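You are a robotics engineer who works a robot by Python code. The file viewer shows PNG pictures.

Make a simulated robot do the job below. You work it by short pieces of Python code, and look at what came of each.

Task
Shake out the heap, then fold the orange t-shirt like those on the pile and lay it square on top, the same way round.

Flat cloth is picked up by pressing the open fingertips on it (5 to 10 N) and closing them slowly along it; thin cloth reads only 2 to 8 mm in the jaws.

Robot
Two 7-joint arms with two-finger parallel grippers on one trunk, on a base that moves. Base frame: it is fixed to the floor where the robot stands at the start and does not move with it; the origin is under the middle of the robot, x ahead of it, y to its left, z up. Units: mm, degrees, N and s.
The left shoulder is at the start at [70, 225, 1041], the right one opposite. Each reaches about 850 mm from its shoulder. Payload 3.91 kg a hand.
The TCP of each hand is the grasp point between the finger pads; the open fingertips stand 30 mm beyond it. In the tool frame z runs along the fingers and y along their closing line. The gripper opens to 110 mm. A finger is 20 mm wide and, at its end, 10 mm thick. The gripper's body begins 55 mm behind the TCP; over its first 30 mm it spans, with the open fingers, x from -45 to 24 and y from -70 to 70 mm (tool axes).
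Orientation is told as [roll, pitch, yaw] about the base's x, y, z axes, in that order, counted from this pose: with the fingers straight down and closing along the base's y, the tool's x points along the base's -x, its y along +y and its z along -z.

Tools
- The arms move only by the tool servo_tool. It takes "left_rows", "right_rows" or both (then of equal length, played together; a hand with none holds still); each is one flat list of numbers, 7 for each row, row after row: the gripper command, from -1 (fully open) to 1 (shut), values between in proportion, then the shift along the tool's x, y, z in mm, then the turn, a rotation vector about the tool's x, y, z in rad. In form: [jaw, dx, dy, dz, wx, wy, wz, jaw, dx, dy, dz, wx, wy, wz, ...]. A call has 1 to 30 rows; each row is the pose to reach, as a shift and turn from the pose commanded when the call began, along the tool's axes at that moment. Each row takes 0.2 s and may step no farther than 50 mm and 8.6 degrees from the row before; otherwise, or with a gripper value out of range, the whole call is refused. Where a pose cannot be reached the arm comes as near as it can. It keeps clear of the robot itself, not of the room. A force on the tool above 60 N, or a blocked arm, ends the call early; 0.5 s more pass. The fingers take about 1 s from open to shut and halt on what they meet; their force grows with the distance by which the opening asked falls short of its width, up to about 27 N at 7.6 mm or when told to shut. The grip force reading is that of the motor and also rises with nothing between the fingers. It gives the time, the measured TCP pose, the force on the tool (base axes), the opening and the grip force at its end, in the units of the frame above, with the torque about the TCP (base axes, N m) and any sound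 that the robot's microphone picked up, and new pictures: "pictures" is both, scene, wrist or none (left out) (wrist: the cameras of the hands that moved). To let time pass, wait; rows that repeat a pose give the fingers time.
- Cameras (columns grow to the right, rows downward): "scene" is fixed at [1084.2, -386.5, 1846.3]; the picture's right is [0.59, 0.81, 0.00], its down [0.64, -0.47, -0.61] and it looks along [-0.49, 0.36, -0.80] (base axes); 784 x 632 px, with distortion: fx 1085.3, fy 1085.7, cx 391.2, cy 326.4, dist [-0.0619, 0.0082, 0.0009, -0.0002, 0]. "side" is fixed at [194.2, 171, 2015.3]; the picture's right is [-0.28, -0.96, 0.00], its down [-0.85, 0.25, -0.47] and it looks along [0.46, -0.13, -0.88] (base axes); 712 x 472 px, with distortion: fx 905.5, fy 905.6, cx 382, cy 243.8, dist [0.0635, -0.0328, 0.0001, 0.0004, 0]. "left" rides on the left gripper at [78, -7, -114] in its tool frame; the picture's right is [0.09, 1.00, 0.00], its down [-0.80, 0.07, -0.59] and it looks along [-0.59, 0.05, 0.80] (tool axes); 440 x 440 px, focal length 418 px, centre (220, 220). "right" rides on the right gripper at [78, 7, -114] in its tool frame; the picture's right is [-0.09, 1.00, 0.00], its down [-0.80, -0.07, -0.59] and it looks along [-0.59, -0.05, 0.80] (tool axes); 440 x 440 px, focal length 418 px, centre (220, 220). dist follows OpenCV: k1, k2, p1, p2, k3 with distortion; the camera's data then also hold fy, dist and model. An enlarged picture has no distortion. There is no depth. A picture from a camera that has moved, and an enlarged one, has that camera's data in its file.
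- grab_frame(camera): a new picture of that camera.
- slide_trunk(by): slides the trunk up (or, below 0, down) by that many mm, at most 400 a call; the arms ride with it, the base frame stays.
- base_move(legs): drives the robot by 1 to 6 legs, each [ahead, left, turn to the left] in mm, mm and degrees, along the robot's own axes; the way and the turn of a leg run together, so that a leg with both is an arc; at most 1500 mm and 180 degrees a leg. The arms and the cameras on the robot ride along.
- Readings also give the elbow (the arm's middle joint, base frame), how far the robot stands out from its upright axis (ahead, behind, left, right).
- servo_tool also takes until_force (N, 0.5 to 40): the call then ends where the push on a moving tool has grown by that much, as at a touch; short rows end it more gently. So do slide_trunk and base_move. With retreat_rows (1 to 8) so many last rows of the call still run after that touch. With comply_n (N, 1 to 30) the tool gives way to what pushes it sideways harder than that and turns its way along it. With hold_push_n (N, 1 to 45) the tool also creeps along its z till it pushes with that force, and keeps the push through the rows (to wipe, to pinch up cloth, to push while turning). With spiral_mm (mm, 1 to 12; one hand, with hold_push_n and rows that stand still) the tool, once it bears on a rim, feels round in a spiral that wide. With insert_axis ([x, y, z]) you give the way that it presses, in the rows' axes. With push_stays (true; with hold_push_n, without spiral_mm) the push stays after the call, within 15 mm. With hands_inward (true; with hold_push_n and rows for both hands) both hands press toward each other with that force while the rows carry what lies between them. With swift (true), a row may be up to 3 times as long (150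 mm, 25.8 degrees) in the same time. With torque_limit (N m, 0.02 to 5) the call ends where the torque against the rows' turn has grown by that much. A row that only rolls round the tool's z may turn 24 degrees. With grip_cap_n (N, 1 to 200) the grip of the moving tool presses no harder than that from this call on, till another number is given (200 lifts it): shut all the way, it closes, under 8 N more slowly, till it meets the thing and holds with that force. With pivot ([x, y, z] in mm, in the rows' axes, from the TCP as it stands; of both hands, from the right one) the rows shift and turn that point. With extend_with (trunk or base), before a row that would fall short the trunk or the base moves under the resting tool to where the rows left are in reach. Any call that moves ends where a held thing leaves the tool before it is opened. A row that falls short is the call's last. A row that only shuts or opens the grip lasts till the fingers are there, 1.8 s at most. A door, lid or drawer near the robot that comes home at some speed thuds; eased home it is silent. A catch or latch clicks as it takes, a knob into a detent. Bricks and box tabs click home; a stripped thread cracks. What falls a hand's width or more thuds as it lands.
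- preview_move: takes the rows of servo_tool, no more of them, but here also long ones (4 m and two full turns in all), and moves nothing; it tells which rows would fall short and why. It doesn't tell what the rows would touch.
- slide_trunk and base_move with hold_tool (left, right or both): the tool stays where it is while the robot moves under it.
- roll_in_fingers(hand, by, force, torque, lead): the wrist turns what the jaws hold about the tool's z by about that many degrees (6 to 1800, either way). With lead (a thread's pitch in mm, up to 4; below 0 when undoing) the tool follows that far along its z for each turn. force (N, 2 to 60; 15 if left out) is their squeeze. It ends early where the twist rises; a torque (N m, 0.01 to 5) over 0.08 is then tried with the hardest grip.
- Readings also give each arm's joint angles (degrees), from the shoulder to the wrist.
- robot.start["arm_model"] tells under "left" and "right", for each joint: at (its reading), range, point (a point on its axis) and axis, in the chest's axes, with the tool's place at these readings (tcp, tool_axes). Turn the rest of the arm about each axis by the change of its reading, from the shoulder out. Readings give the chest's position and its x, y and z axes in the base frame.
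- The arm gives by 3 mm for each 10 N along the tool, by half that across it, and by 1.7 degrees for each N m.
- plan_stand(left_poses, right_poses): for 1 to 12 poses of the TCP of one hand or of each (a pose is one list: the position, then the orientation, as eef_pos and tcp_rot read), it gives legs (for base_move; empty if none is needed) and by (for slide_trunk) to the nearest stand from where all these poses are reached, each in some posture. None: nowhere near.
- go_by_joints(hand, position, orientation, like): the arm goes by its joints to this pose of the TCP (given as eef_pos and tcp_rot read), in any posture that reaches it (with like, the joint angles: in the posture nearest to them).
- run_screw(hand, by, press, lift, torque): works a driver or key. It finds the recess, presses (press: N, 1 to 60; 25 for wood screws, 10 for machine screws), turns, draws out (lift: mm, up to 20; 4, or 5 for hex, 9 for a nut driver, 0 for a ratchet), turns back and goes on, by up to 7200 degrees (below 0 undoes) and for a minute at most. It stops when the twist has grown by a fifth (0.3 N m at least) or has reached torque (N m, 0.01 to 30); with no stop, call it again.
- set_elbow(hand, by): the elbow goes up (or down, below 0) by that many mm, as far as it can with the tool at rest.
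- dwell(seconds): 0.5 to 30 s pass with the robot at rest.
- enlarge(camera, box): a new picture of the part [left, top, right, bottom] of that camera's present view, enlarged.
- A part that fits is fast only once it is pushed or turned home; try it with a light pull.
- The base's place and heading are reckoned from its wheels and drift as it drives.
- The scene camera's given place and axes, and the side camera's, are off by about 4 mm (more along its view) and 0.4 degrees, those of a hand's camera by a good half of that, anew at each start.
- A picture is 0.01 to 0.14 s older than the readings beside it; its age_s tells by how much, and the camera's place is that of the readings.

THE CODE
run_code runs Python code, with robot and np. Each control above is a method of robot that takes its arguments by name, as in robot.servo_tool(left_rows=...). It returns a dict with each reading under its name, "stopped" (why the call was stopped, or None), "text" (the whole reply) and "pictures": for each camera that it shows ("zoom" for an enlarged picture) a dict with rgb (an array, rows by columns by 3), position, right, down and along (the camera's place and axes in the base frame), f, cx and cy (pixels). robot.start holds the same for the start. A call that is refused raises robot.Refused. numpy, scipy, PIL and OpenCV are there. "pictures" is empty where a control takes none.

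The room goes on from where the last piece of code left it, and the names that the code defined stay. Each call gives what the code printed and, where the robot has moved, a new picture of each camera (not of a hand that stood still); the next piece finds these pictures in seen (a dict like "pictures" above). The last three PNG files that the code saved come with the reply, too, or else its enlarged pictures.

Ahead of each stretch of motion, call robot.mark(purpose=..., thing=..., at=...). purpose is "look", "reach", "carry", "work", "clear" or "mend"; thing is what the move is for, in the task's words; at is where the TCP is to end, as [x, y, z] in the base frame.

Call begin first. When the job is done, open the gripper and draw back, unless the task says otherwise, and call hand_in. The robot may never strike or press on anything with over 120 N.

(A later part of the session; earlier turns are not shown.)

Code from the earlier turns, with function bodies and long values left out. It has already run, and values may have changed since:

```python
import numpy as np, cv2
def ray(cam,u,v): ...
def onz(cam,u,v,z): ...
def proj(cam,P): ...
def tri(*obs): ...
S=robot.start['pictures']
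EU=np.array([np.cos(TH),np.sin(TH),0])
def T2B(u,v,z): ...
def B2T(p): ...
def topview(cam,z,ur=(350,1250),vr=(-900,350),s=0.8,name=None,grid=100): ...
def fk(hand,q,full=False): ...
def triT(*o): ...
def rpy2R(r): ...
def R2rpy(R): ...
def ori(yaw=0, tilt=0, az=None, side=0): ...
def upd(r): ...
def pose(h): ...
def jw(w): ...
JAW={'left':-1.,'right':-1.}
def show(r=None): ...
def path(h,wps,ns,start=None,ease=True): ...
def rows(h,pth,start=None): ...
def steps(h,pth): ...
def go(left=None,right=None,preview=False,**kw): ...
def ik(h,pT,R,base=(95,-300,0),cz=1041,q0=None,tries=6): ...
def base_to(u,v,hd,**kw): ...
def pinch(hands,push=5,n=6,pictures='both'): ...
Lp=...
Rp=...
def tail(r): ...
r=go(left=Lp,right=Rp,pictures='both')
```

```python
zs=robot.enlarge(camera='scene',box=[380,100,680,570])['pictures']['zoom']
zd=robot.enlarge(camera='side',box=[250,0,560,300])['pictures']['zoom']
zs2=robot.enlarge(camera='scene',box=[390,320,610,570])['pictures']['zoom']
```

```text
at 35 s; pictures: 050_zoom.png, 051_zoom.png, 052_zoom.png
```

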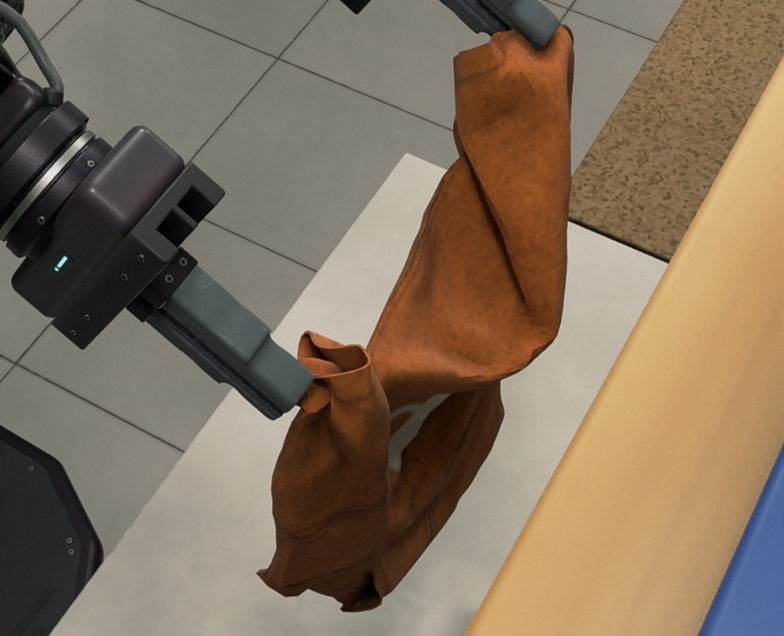

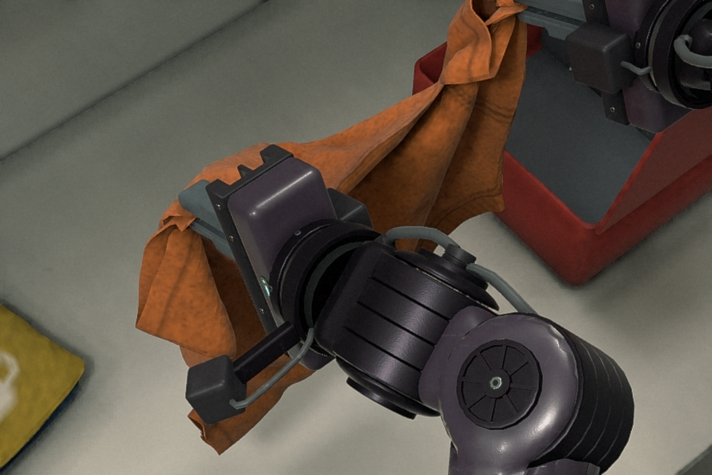

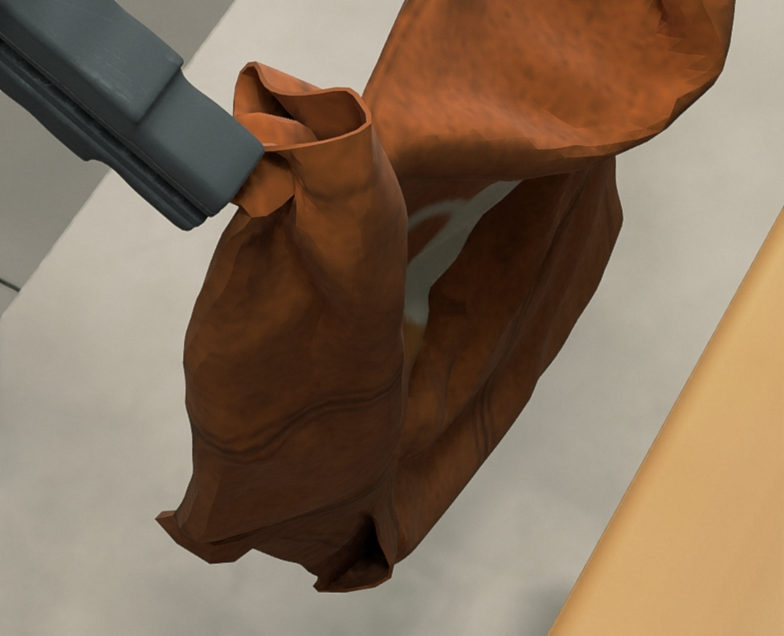

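```python
for a in [(160,517),(215,560),(320,588),(390,570),(622,215)]:
    print(a,[triT((zs2,*a),(zd,*b)) for b in [(502,210),(220,452),(190,415),(425,230)]])
print('left tube',triT((zd,138,325),(zs,456,57)),triT((zd,138,325),(zs,456,130)))
print('right pleat',triT((zd,463,5),(zs2,355,92)),triT((zd,488,78),(zs2,250,65)),triT((zd,443,83),(zs2,395,165)))
```

```text
(160, 517) [(array([ 666.2, -435.3, 1090.7]), [0.7, 0.7]), (array([ 668.1, -257.5,  847.4]), [92.1, 92.1]), (array([ 685.9, -260.9,  887.3]), [107.6, 107.6]), (array([ 680.3, -405.5, 1063. ]), [26.6, 26.6])]
(215, 560) [(array([ 678.5, -438.1, 1078.4]), [8.5, 8.5]), (array([ 685.5, -257.3,  819.1]), [83.4, 83.4]), (array([ 703.1, -260.6,  859.9]), [99.6, 99.6]), (array([ 693.5, -408. , 1048.4]), [18.9, 18.9])]
(320, 588) [(array([ 695.9, -435.1, 1071.1]), [24.2, 24.2]), (array([ 711. , -249. ,  790.3]), [63.6, 63.6]), (array([ 728.5, -252.4,  830.5]), [80.8, 80.8]), (array([ 712.1, -404.4, 1037.4]), [2.8, 2.8])]
(390, 570) [(array([ 703.1, -427.3, 1077.5]), [34.9, 34.9]), (array([ 722.1, -238.3,  790.3]), [48.4, 48.4]), (array([ 739.6, -241.8,  828.4]), [66.1, 66.1]), (array([ 719.9, -396.4, 1042.2]), [8.6, 8.6])]
(622, 215) [(array([ 692.7, -360.9, 1180.1]), [70.7, 70.7]), (array([ 708.7, -168.9,  941.1]), [10.8, 10.8]), (array([ 725.7, -172.5,  963.9]), [6.4, 6.4]), (array([ 707.9, -329.6, 1147.9]), [48.7, 48.7])]
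left tube (array([ 648.9, -126.8, 1243.2]), [26.1, 26.1]) (array([ 666.4, -139.9, 1203.3]), [31.4, 31.4])
right pleat (array([ 703.7, -406.1, 1304.5]), [2.0, 2.0]) (array([ 666.4, -395.2, 1275.9]), [0.7, 0.7]) (array([ 702.6, -386.1, 1245.8]), [4.1, 4.1])
at 35 s; pictures: none, as the robot has not moved
```

```python
robot.mark(purpose='work',thing='orange t-shirt (shake out)',at=list(map(float,T2B(660,-310,1320))))
def shake(h,v,z=1320,u=660,n=3):
    s=-1 if h=='left' else 1
    out=path(h,[((u,v,z),ori(s*90,62,az=0),None)],[3])
    for k in range(n):
        for du,dz,t in ((20,38,71),(20,38,71),(-20,-38,53),(-20,-38,53)):
            out.append((np.array([u+du,v,z+dz],float),ori(s*90,t,az=0),1.0))
    out+= [(np.array([u,v,z],float),ori(s*90,62,az=0),1.0)]*2
    return out
Lp=shake('left',-160);Rp=shake('right',-460)
r=go(left=Lp,right=Rp,swift=True,pictures='both'); tail(r)
```

```text
t 39.3 stopped None
  left T [ 659.9 -160.5 1319.8] rot [62.0, 0.2, -67.8] F [0.3, 0.6, -2.2] w 4.3 g 26.9 q [159.1, 25.2, -112.4, 76.3, -73.9, 9.5, 52.0] elb [ 260.7   28.8 1300. ]
  right T [ 659.6 -460.1 1321. ] rot [-61.8, 0.1, 112.4] F [0.2, 0.7, -2.6] w 3.1 g 27.3 q [158.0, 23.1, -112.7, 73.9, -70.4, 12.0, 50.7] elb [ 243.4 -632.5 1301. ]
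   >> stops so far: 1
at 39 s; pictures: scene, right, left, side
```

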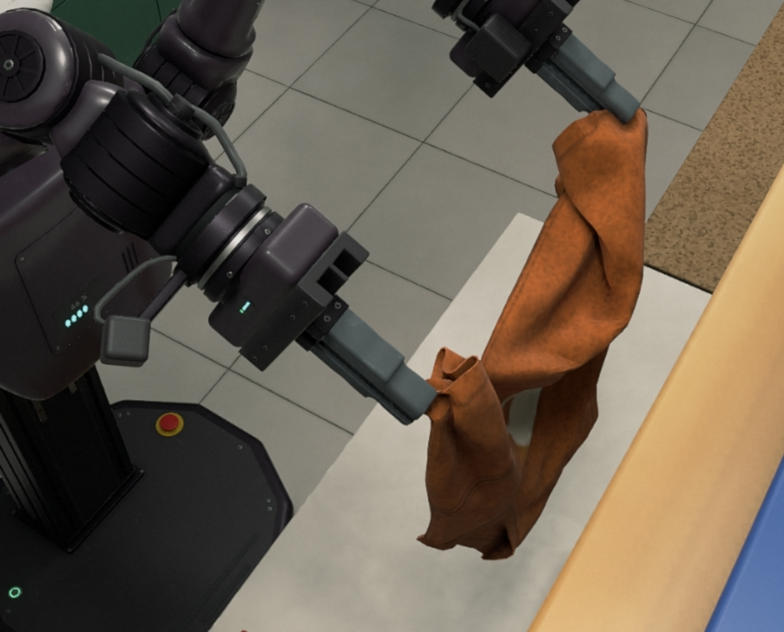

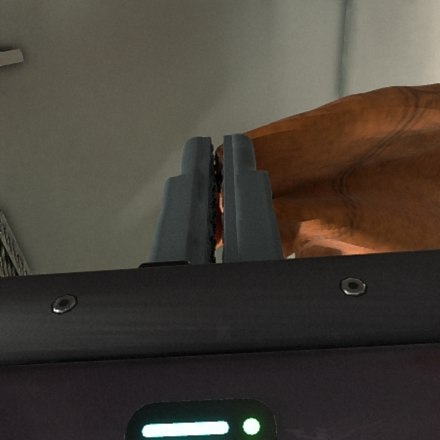

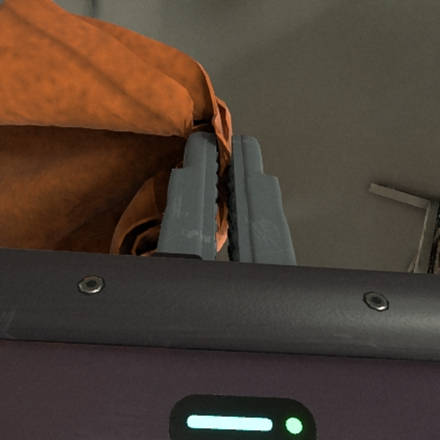

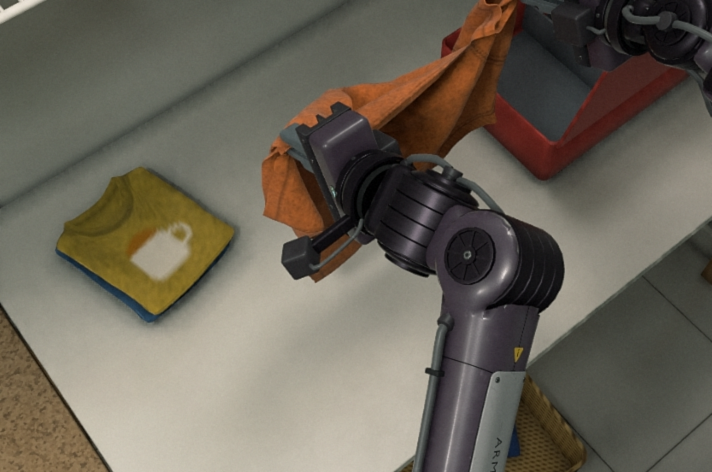

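```python
zd=robot.enlarge(camera='side',box=[370,0,560,175])['pictures']['zoom']
zs=robot.enlarge(camera='scene',box=[400,330,620,575])['pictures']['zoom']
zr=robot.enlarge(camera='right',box=[220,60,440,280])['pictures']['zoom']
```

```text
at 42 s; pictures: 055_zoom.png, 056_zoom.png, 057_zoom.png
```

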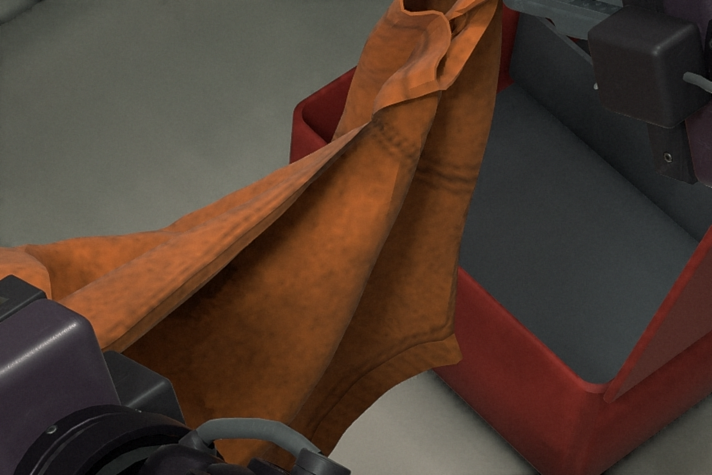

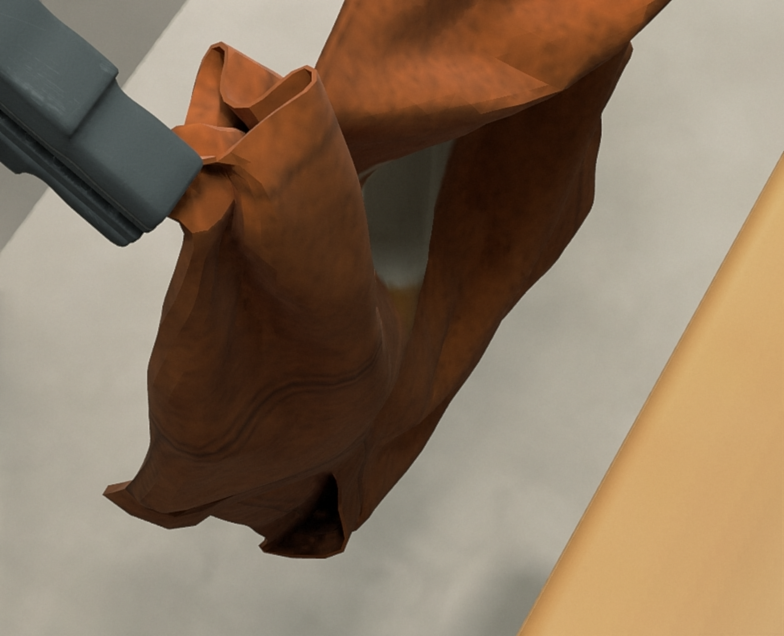

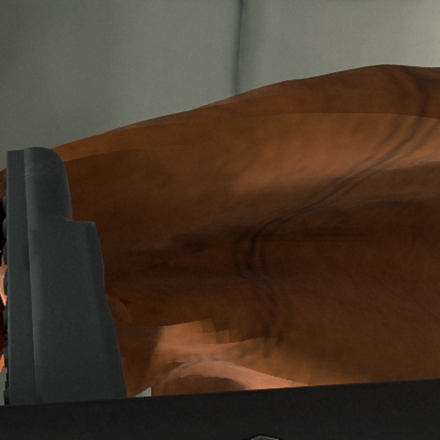

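```python
def reach(h,p,R,via=None):
    pth=[(np.array(q,float),Q,JAW[h]) for q,Q in (via or [])]+[(np.array(p,float),R,JAW[h])]
    t=robot.preview_move(**{h+'_rows':rows(h,pth)})['text']; return t.replace('\n',' | ')
for h,p,R in [('right',(740,-450,832),ori(90,0,az=0)),('right',(780,-450,832),ori(90,0,az=0)),('right',(800,-450,832),ori(20,10,az=0)),('right',(850,-450,830),ori(20,25,az=0)),
  ('right',(900,-450,830),ori(10,40,az=0)),('right',(950,-450,850),ori(90,60,az=0)),('left',(900,-200,830),ori(-10,40,az=0)),('left',(850,-200,830),ori(-10,25,az=0)),('left',(520,-200,832),ori(-10,0,az=0)),('right',(520,-450,832),ori(10,0,az=0)),
  ('left',(900,-200,1250),ori(-90,80,az=0)),('left',(850,-200,1250),ori(-90,70,az=0))]:
    print(h,p,reach(h,p,R))
```

```text
right (740, -450, 832) every row is in reach
right (780, -450, 832) right hand would fall short: row 1 (row 1: joint 3 at its end (1 is at the shoulder); short by 63.0 mm and 8.0 degrees; another posture of the arm reaches the last pose; with extend_with the robot looks for a place from which the rows are in reach)
right (800, -450, 832) right hand would fall short: row 1 (row 1: joint 3 at its end (1 is at the shoulder); short by 31.0 mm and 5.0 degrees; another posture of the arm reaches the last pose; with extend_with the robot looks for a place from which the rows are in reach)
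right (850, -450, 830) every row is in reach
right (900, -450, 830) every row is in reach
right (950, -450, 850) right hand would fall short: row 1 (row 1: joint 3 at its end (1 is at the shoulder); short by 8.0 mm and 0.0 degrees; the last pose is in reach with the trunk moved by -50.0 mm; with extend_with the robot looks for a place from which the rows are in reach)
left (900, -200, 830) every row is in reach
left (850, -200, 830) every row is in reach
left (520, -200, 832) every row is in reach
right (520, -450, 832) every row is in reach
left (900, -200, 1250) every row is in reach
left (850, -200, 1250) every row is in reach
at 42 s; pictures: scene, side
```

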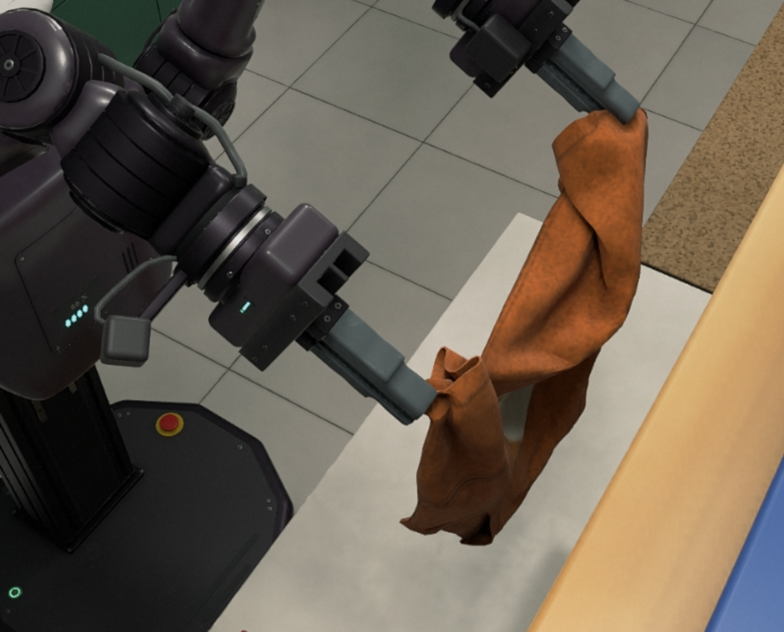

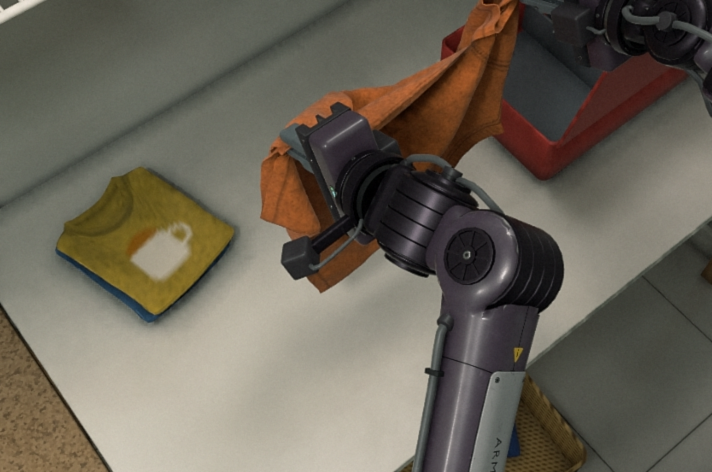

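```python
ZT=802.
sd=S['side']
# vertical edge at near-left corner: bottom (543,181), top (557,143); far-left: bottom (440,85), top (443,40)
b0=B2T(onz(sd,543,181,ZT));b1=B2T(onz(sd,440,85,ZT));print(b0,b1)
for z in (880,900,920,940): print(z,B2T(onz(sd,557,143,z)),B2T(onz(sd,443,40,z)))
for z in (1000,1050,1100,1150): print('lid',z,B2T(onz(sd,618,48,z)),B2T(onz(sd,690,0,z)))
im=topview(sd,ZT,name='top_side.png')
R7=None
```

```text
[ 683.8 -592.8  802. ] [ 929.9 -589.2  802. ]
880 [ 691.6 -612.3  880. ] [ 951.9 -608.4  880. ]
900 [ 683.8 -600.   900. ] [ 939.5 -596.2  900. ]
920 [ 675.9 -587.8  920. ] [ 927. -584.  920.]
940 [ 668.  -575.5  940. ] [ 914.6 -571.8  940. ]
lid 1000 [ 708.7 -719.8 1000. ] [ 706.2 -865.8 1000. ]
lid 1050 [ 685.9 -680.3 1050. ] [ 683.5 -819.  1050. ]
lid 1100 [ 663.  -640.7 1100. ] [ 660.7 -772.2 1100. ]
lid 1150 [ 640.2 -601.1 1150. ] [ 638.  -725.4 1150. ]
at 42 s; pictures: top_side.png
```

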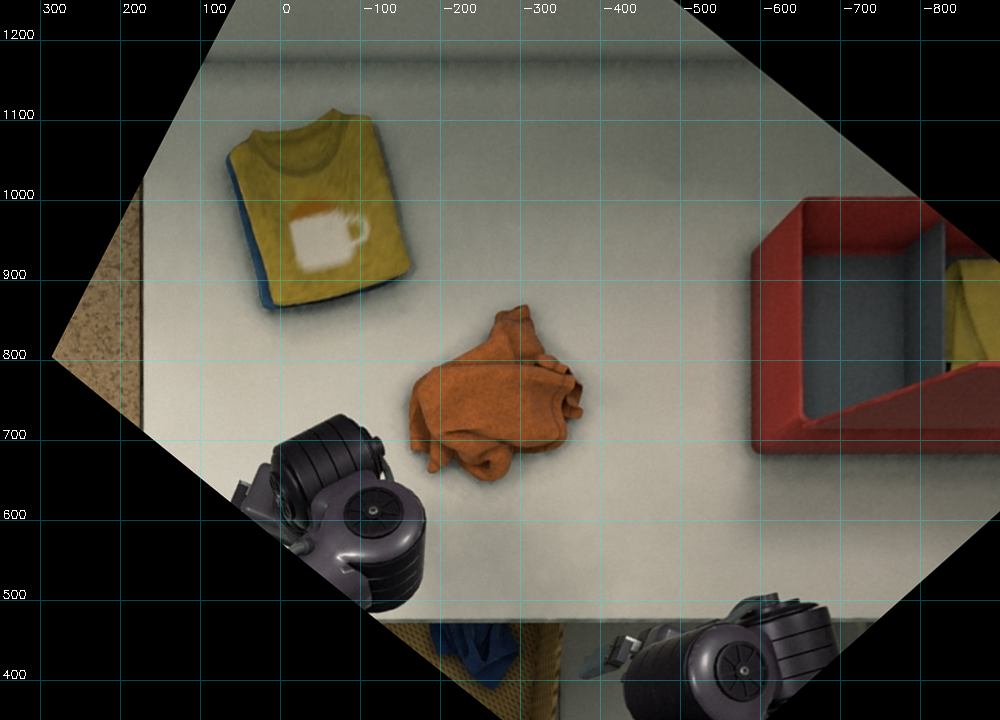

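```python
robot.mark(purpose='work',thing='orange t-shirt (lay out)',at=list(map(float,T2B(800,-315,890))))
Lp=path('left',[((585,-165,1230),ori(-88,52,az=0),None),((610,-168,1120),ori(-85,42,az=0),None),((710,-172,985),ori(-80,36,az=0),None),((805,-175,868),ori(-75,34,az=0),None)],[6,4,5,5])
Rp=path('right',[((585,-460,1230),ori(88,52,az=0),None),((605,-458,1130),ori(85,42,az=0),None),((700,-455,1020),ori(80,36,az=0),None),((795,-452,925),ori(75,34,az=0),None)],[6,4,5,5])
r=go(left=Lp,right=Rp,preview=True)
if 'every row' in r['text']:
    r=go(left=Lp,right=Rp,pictures='both'); tail(r)
```

```text
[('left', (np.float64(37.0), np.float64(2.6))), ('right', (np.float64(33.0), np.float64(2.6)))]
every row is in reach
t 47.6 stopped None
  left T [ 806.4 -174.8  866.7] rot [33.3, -8.3, -55.1] F [0.1, -0.6, 0.9] w 4.3 g 27.1 q [113.5, 17.9, -125.2, 67.0, -51.4, 3.5, 70.7] elb [ 423.7  -11.3 1147. ]
  right T [ 796.3 -451.7  924.7] rot [-33.3, -8.4, 100.1] F [-0.3, -0.8, -0.3] w 3.1 g 27.0 q [118.1, 15.4, -122.9, 64.6, -54.7, 9.1, 66.9] elb [ 396.1 -600.3 1170. ]
   >> stops so far: 1
at 48 s; pictures: scene, right, left, side
```

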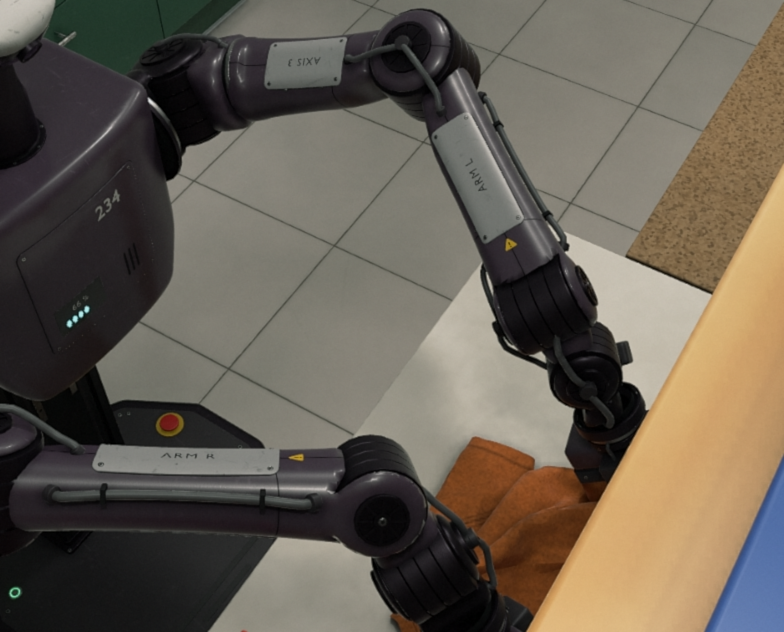

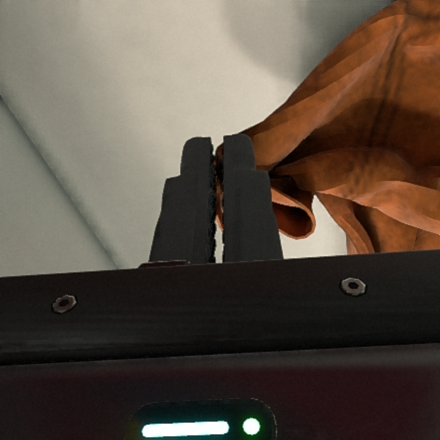

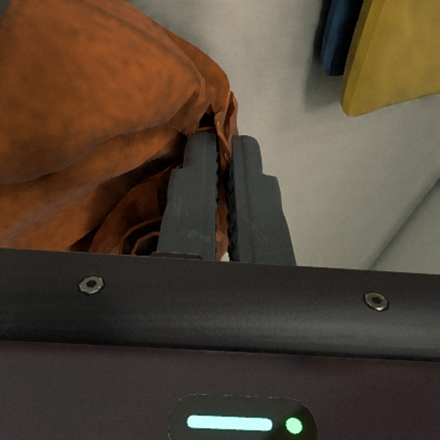

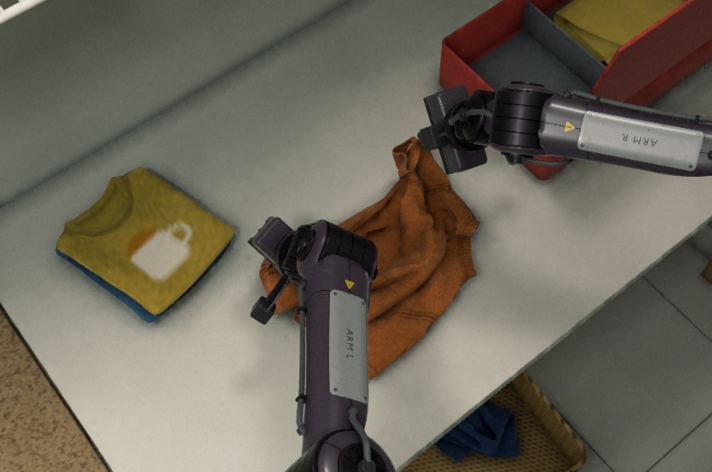

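```python
zs=robot.enlarge(camera='scene',box=[400,410,620,600])['pictures']['zoom']
zd=robot.enlarge(camera='side',box=[240,120,500,400])['pictures']['zoom']
topview(zs,ZT+6,ur=(480,800),vr=(-420,-100),s=2.5,name='a.png',grid=50)
topview(zd,ZT+6,ur=(480,920),vr=(-520,-80),s=2,name='b.png',grid=50);
```

```text
at 48 s; pictures: a.png, b.png
```

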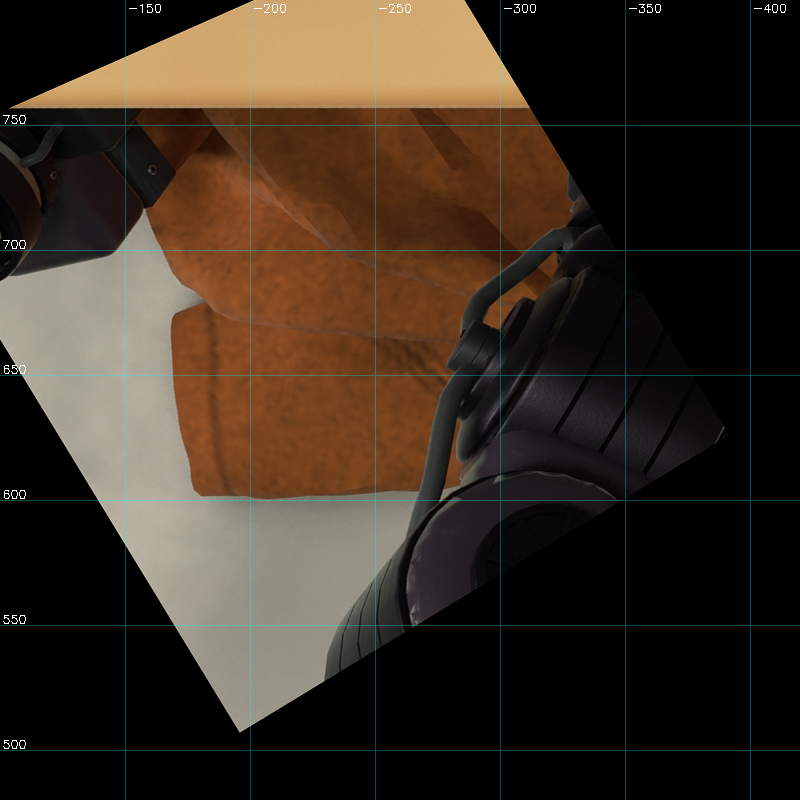

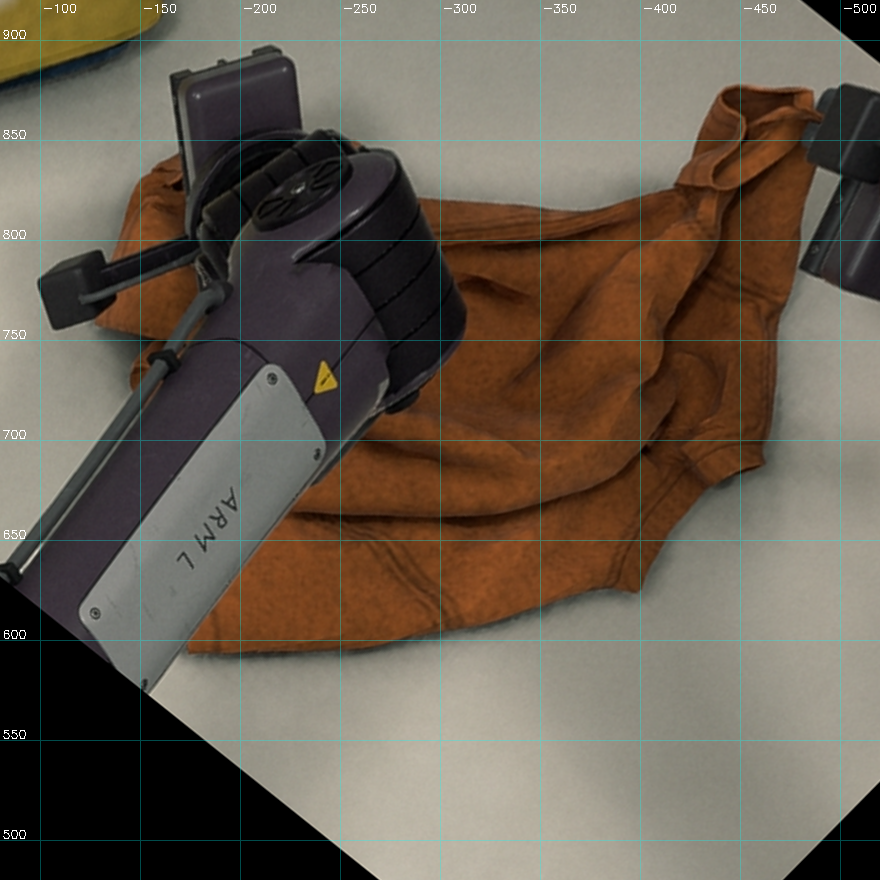

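```python
robot.mark(purpose='reach',thing='orange t-shirt sleeve end',at=list(map(float,T2B(610,-180,833))))
Lp=path('left',[((806,-175,868),None,jw(44)),((795,-172,905),ori(-70,32,az=0),jw(56)),((710,-175,955),ori(-35,16,az=0),jw(54)),((608,-180,895),ori(0,3),jw(50))],[3,3,5,5])
r=go(left=Lp,preview=True)
if 'every row' in r['text']:
    r=go(left=Lp,pictures='both'); tail(r)
```

```text
[('left', (np.float64(29.6), np.float64(7.7)))]
every row is in reach
t 53.0 stopped None
  left T [ 607.4 -180.7  897.4] rot [-0.2, -3.0, 22.5] F [1.2, -0.3, -0.4] w 50.3 g 0.0 q [125.9, 26.0, -119.3, 91.6, -75.5, 28.6, 153.9] elb [ 385.3   29.4 1197. ]
  right T [ 796.2 -451.8  924.9] rot [-33.3, -8.4, 100.1] F [0.7, -0.2, -0.3] w 3.1 g 26.8 q [118.0, 15.4, -122.9, 64.4, -54.7, 9.2, 66.8] elb [ 396.1 -600.3 1170. ]
   >> stops so far: 1
at 53 s; pictures: scene, left, side
```

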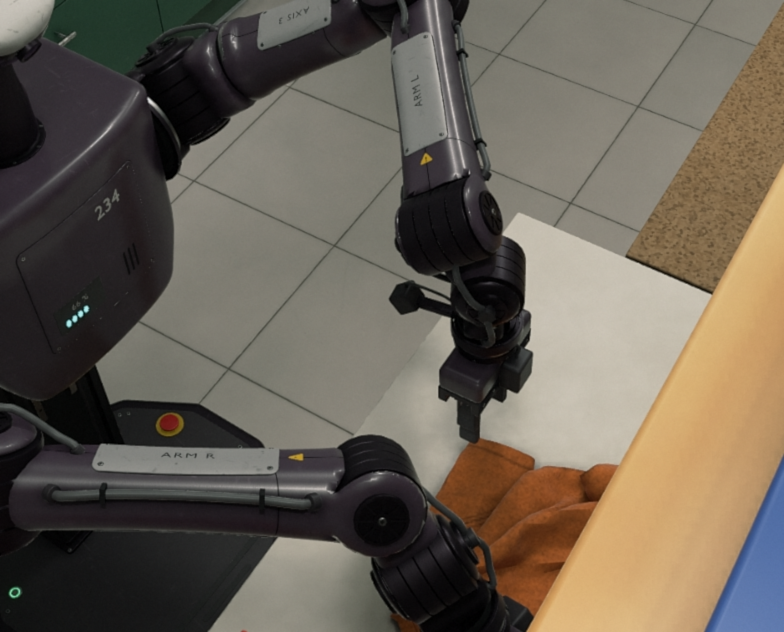

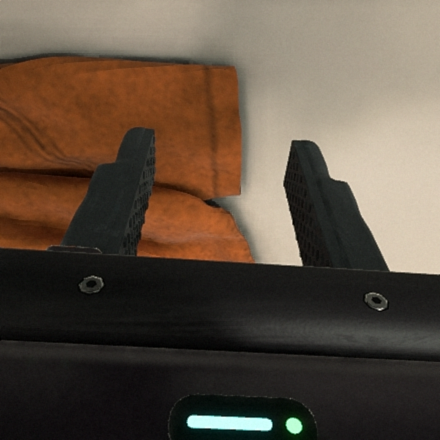

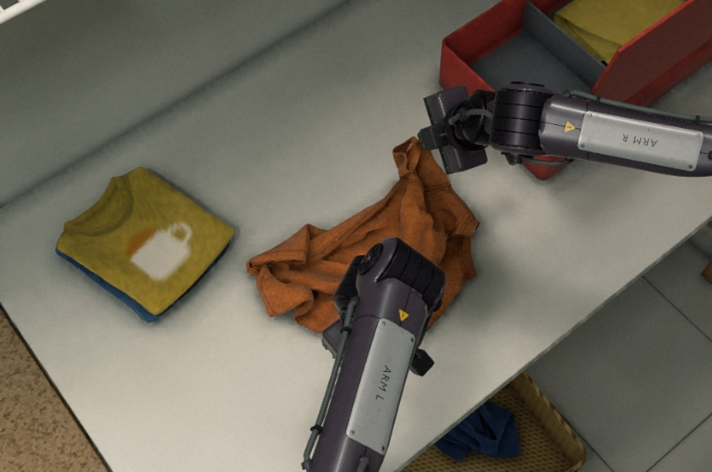

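```python
Lc=seen['left']
c=B2T(onz(Lc,236,67,ZT+6));c2=B2T(onz(Lc,241,194,ZT+6));print(c,c2,triT((Lc,236,67),(seen['scene'],475,437)))
g=c+np.array([13,-4,0]);print(g)
Lp=path('left',[((g[0],g[1],845),ori(2,0),jw(50))],[3],ease=False)
r=go(left=Lp,pictures='none');tail(r)
Lp=path('left',[((g[0],g[1],822),None,None)],[6],ease=False)
r=go(left=Lp,until_force=5,pictures='wrist')
```

```text
[ 593.1 -175.   808. ] [ 666.7 -163.6  808. ] (array([ 599.6, -172.5,  793.7]), [2.1, 2.1])
[ 606.1 -179.   808. ]
t 54.1 stopped None
  left T [ 606.5 -178.5  843.9] rot [0.2, 0.0, 24.3] F [0.3, -0.6, 0.0] w 50.3 g 0.1 q [120.3, 25.1, -121.6, 90.6, -72.1, 26.7, 156.1] elb [ 400.8   25.2 1173. ]
  right T [ 796.4 -452.   924.8] rot [-33.3, -8.4, 100.1] F [0.7, 0.1, -0.9] w 3.1 g 26.7 q [118.1, 15.4, -122.9, 64.4, -54.8, 9.2, 66.8] elb [ 396.1 -600.3 1170. ]
   >> stops so far: 1
t 55.7 stopped stopped in row 6 (left hand): the force on the tool changed by as much as was asked; the commanded pose now lies on the row's line, as far along as the tool got
  left T [ 606.1 -178.8  832.5] rot [0.1, -0.1, 24.3] F [0.8, -0.2, 1.7] w 50.3 g 0.0 q [118.8, 25.4, -121.5, 90.8, -71.3, 25.3, 156.3] elb [ 403.4   26.2 1166. ]
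  right T [ 796.2 -451.8  924.7] rot [-33.3, -8.4, 100.1] F [0.5, 0.3, -1.0] w 3.1 g 27.3 q [118.1, 15.3, -122.9, 64.4, -54.8, 9.3, 66.8] elb [ 396.1 -600.3 1170. ]
at 56 s; pictures: scene, left, side
```

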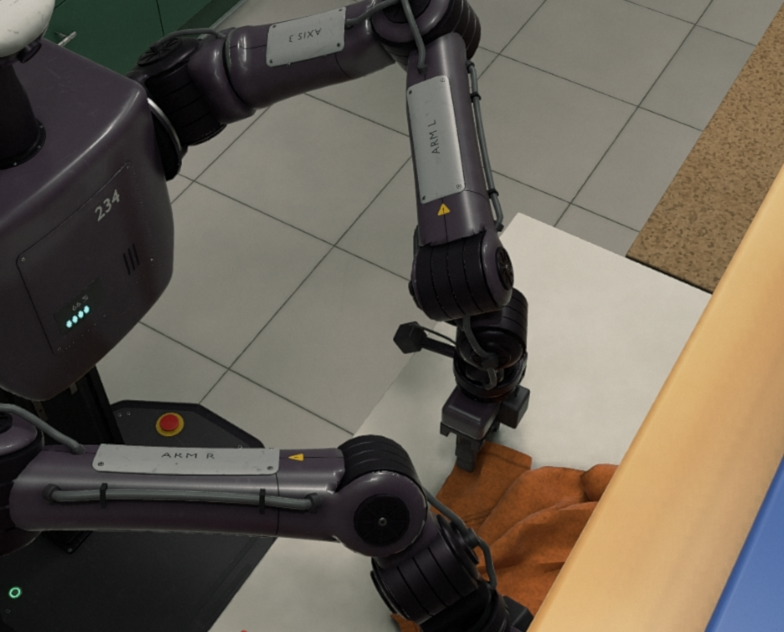

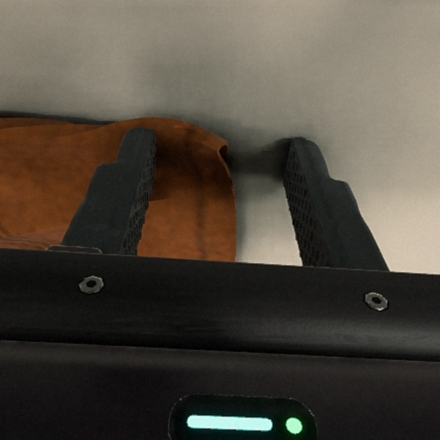

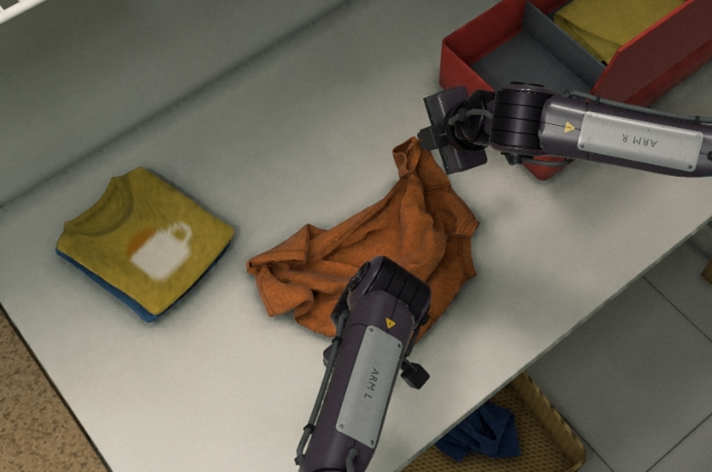

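```python
robot.mark(purpose='work',thing='orange t-shirt sleeve end',at=list(map(float,pose('left')[0])))
Lp=path('left',[(None,None,None),(None,None,1.0),(None,None,1.0)],[1,6,2],ease=False)
r=go(left=Lp,hold_push_n=6,pictures='wrist')
Lp=path('left',[((606,-150,915),ori(0,8),None),((605,-85,1100),ori(-5,30,az=0),None),((610,-55,1300),ori(-10,52,az=0),None)],[4,6,6])
Rp=path('right',[((735,-462,985),ori(55,30,az=0),None),((630,-492,1130),ori(28,36,az=0),None),((610,-535,1300),ori(10,52,az=0),None)],[4,6,6])
print([round(np.linalg.norm(a[0]-b[0])) for a,b in zip(Lp,Rp)])
go(left=Lp,right=Rp,preview=True);
def handcam(h,pos,rpy):
    R=rpy2R(rpy); s=-1 if h=='left' else 1
    c0=S[h]; p0=np.array(robot.start[h+'_eef_pos']); Rs=rpy2R(robot.start[h+'_tcp_rot']); M=R@Rs.T
    return dict(position=np.array(pos)+M@(c0['position']-p0),right=M@c0['right'],down=M@c0['down'],along=M@c0['along'],f=c0['f'],cx=220,cy=220)
c7=handcam('right',[656.4,-248.2,1133.9],[0.1,-0.1,20.2])
print('lid corner',triT((c7,133,222),(S['side'],618,48)),'box corner',triT((c7,150,180),(S['side'],543,181)))
```

```text
t 63.3 stopped None
  left T [ 606.4 -179.5  832.1] rot [-0.1, 0.2, 24.6] F [1.4, -0.1, 6.1] w 6.2 g 3.3 q [118.5, 25.4, -121.3, 90.4, -71.5, 25.4, 156.4] elb [ 404.4   25.9 1165. ]
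  right T [ 796. -452.  925.] rot [-33.3, -8.4, 100.1] F [-0.2, -0.2, -1.5] w 3.1 g 27.4 q [118.0, 15.3, -122.9, 64.3, -54.7, 9.3, 66.8] elb [ 396.1 -600.3 1170. ]
[343, 342, 342, 345, 350, 358, 369, 382, 396, 409, 422, 436, 451, 464, 474, 480]
[('left', (np.float64(41.1), np.float64(3.8))), ('right', (np.float64(36.0), np.float64(5.1)))]
every row is in reach
lid corner (array([ 577. , -543.1, 1151. ]), [65.0, 65.0]) box corner (array([ 677.3, -582.1,  823.3]), [1.4, 1.4])
at 63 s; pictures: scene, left, side
```

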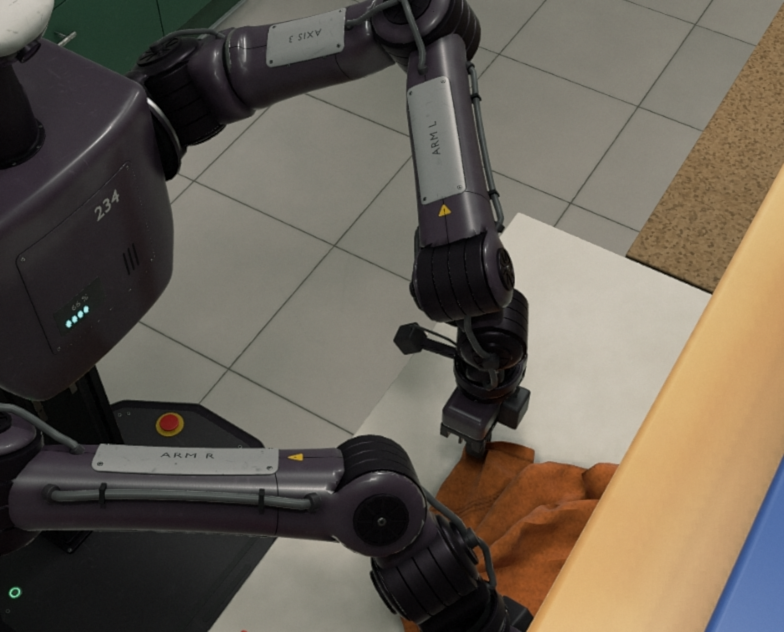

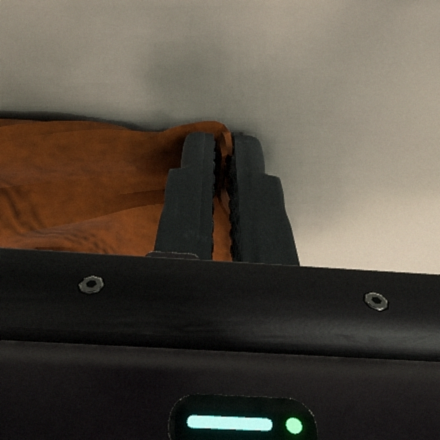

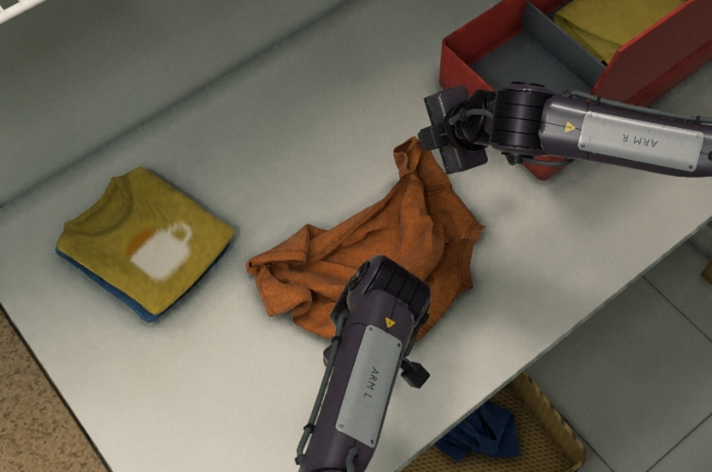

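```python
def plane(cam,a,b):
    p,d1=ray(cam,*a);_,d2=ray(cam,*b);n=np.cross(d1,d2);return p,n/np.linalg.norm(n)
p2,n2=plane(c7,(133,222),(115,268))
for px in [(560,142),(590,95),(618,48)]:
    p,d=ray(S['side'],*px); t=((p2-p)@n2)/(d@n2); print(px,B2T(p+t*d),proj(c7,p+t*d))
zz=robot.enlarge(camera='side',box=[430,0,712,190])
```

```text
(560, 142) [ 670.9 -586.8  929.1] [[129.8 230.2]]
(590, 95) [ 644.9 -581.6 1068.9] [[ 91.2 328.8]]
(618, 48) [ 627.5 -579.1 1177.7] [[ 21.4 507.3]]
at 63 s; pictures: 085_zoom.png
```

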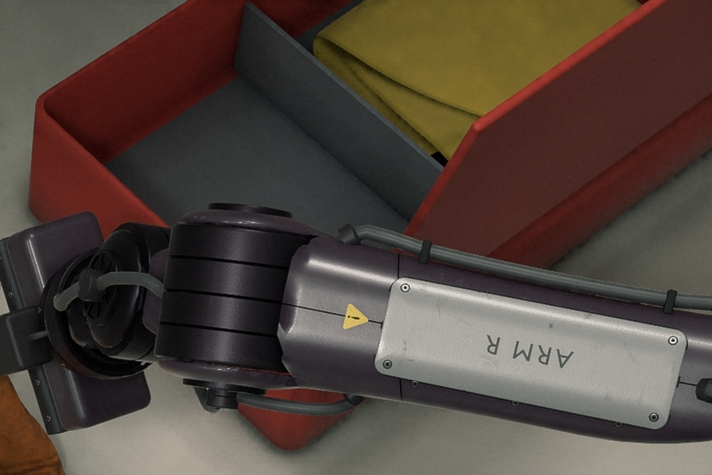

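```python
robot.mark(purpose='work',thing='orange t-shirt (lift by the sleeves)',at=list(map(float,T2B(600,-295,1310))))
Lp=path('left',[((606,-150,915),ori(0,8),None),((603,-70,1110),ori(-5,30,az=0),None),((600,-52,1310),ori(-10,52,az=0),None)],[4,6,6])
Rp=path('right',[((735,-453,985),ori(55,30,az=0),None),((620,-468,1140),ori(28,36,az=0),None),((600,-532,1310),ori(10,52,az=0),None)],[4,6,6])
r=go(left=Lp,right=Rp,preview=True)
if 'every row' in r['text']:
    r=go(left=Lp,right=Rp,pictures='both'); tail(r)
```

```text
[('left', (np.float64(40.7), np.float64(3.8))), ('right', (np.float64(37.4), np.float64(5.1)))]
every row is in reach
t 67.0 stopped None
  left T [ 599.2  -53.  1308.2] rot [12.7, -50.8, 6.0] F [2.2, -2.9, -2.4] w 2.7 g 26.8 q [169.6, 36.5, -120.3, 80.3, -82.0, 22.5, 120.5] elb [ 212.2   84.5 1286. ]
  right T [ 600.  -531.4 1309.9] rot [-12.4, -50.9, 38.6] F [-0.7, 2.7, -0.8] w 3.1 g 27.3 q [164.3, 31.8, -114.8, 77.2, -80.5, 22.4, 121.9] elb [ 208.2 -673.1 1293. ]
   >> stops so far: 1
at 67 s; pictures: scene, right, left, side
```

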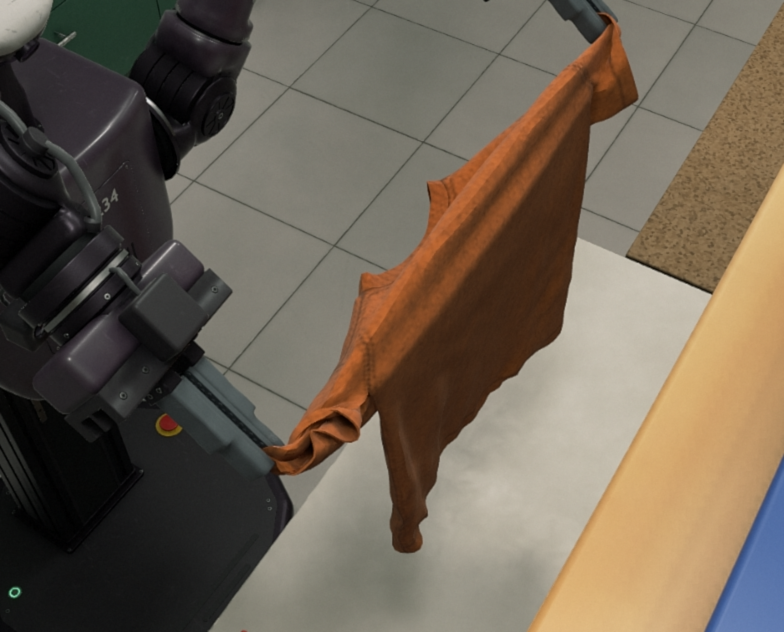

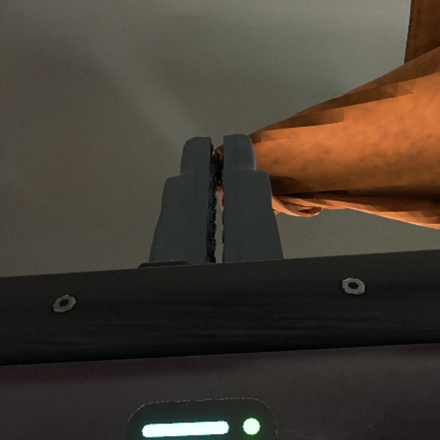

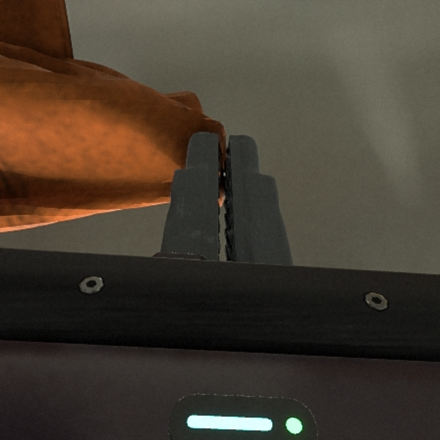

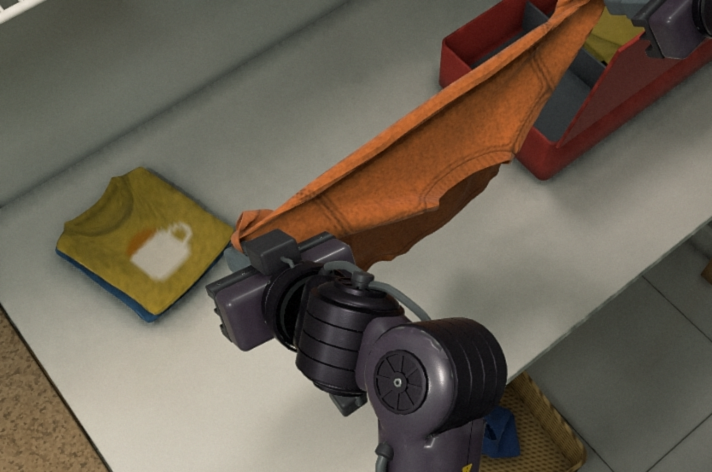

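```python
zs=robot.enlarge(camera='scene',box=[240,320,440,570])['pictures']['zoom']
zd=robot.enlarge(camera='side',box=[330,0,620,280])['pictures']['zoom']
zs2=robot.enlarge(camera='scene',box=[520,0,680,140])['pictures']['zoom']
sc=robot.grab_frame(camera='scene')['pictures']['scene'];sd=robot.grab_frame(camera='side')['pictures']['side']
print('neck A',triT((seen['scene'],362,273),(seen['side'],513,160)),'neck B',triT((seen['scene'],428,181),(seen['side'],438,207)))
print('hem R',triT((seen['scene'],400,550),(seen['side'],499,172)))
def onu(cam,px,py,u):
    p,d=ray(cam,px,py); t=(u-p@EU)/(d@EU); return B2T(p+t*d)
for u in (620,635,650): print(u,[onu(seen['scene'],*p,u) for p in [(405,550),(562,335),(440,452),(372,400),(591,122),(368,338),(578,67)]])
```

```text
neck A (array([ 566.8, -343.3, 1235.2]), [2.5, 2.5]) neck B (array([ 566.7, -243.7, 1245.1]), [0.8, 0.8])
hem R (array([ 652.6, -432. , 1023.8]), [4.1, 4.1])
620 [array([ 620. , -358.3,  858. ]), array([620. ,  16.9, 785.8]), array([ 620. , -295.8,  957.4]), array([ 620. , -411. , 1195.8]), array([ 620. ,  -29.8, 1167.1]), array([ 620. , -414. , 1273.5]), array([ 620. ,  -91.5, 1274. ])]
635 [array([ 635. , -384.6,  921.1]), array([635. , -33.3, 853.4]), array([ 635. , -326.1, 1014.2]), array([ 635. , -434. , 1237.3]), array([ 635. ,  -77.1, 1210.4]), array([ 635. , -436.7, 1310. ]), array([ 635. , -134.8, 1310.5])]
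650 [array([ 650. , -410.9,  984.1]), array([650. , -83.5, 921.1]), array([ 650. , -356.3, 1070.9]), array([ 650. , -456.9, 1278.8]), array([ 650. , -124.4, 1253.7]), array([ 650. , -459.4, 1346.6]), array([ 650. , -178.1, 1347. ])]
at 69 s; pictures: 089_zoom.png, 090_zoom.png, 091_zoom.png
```

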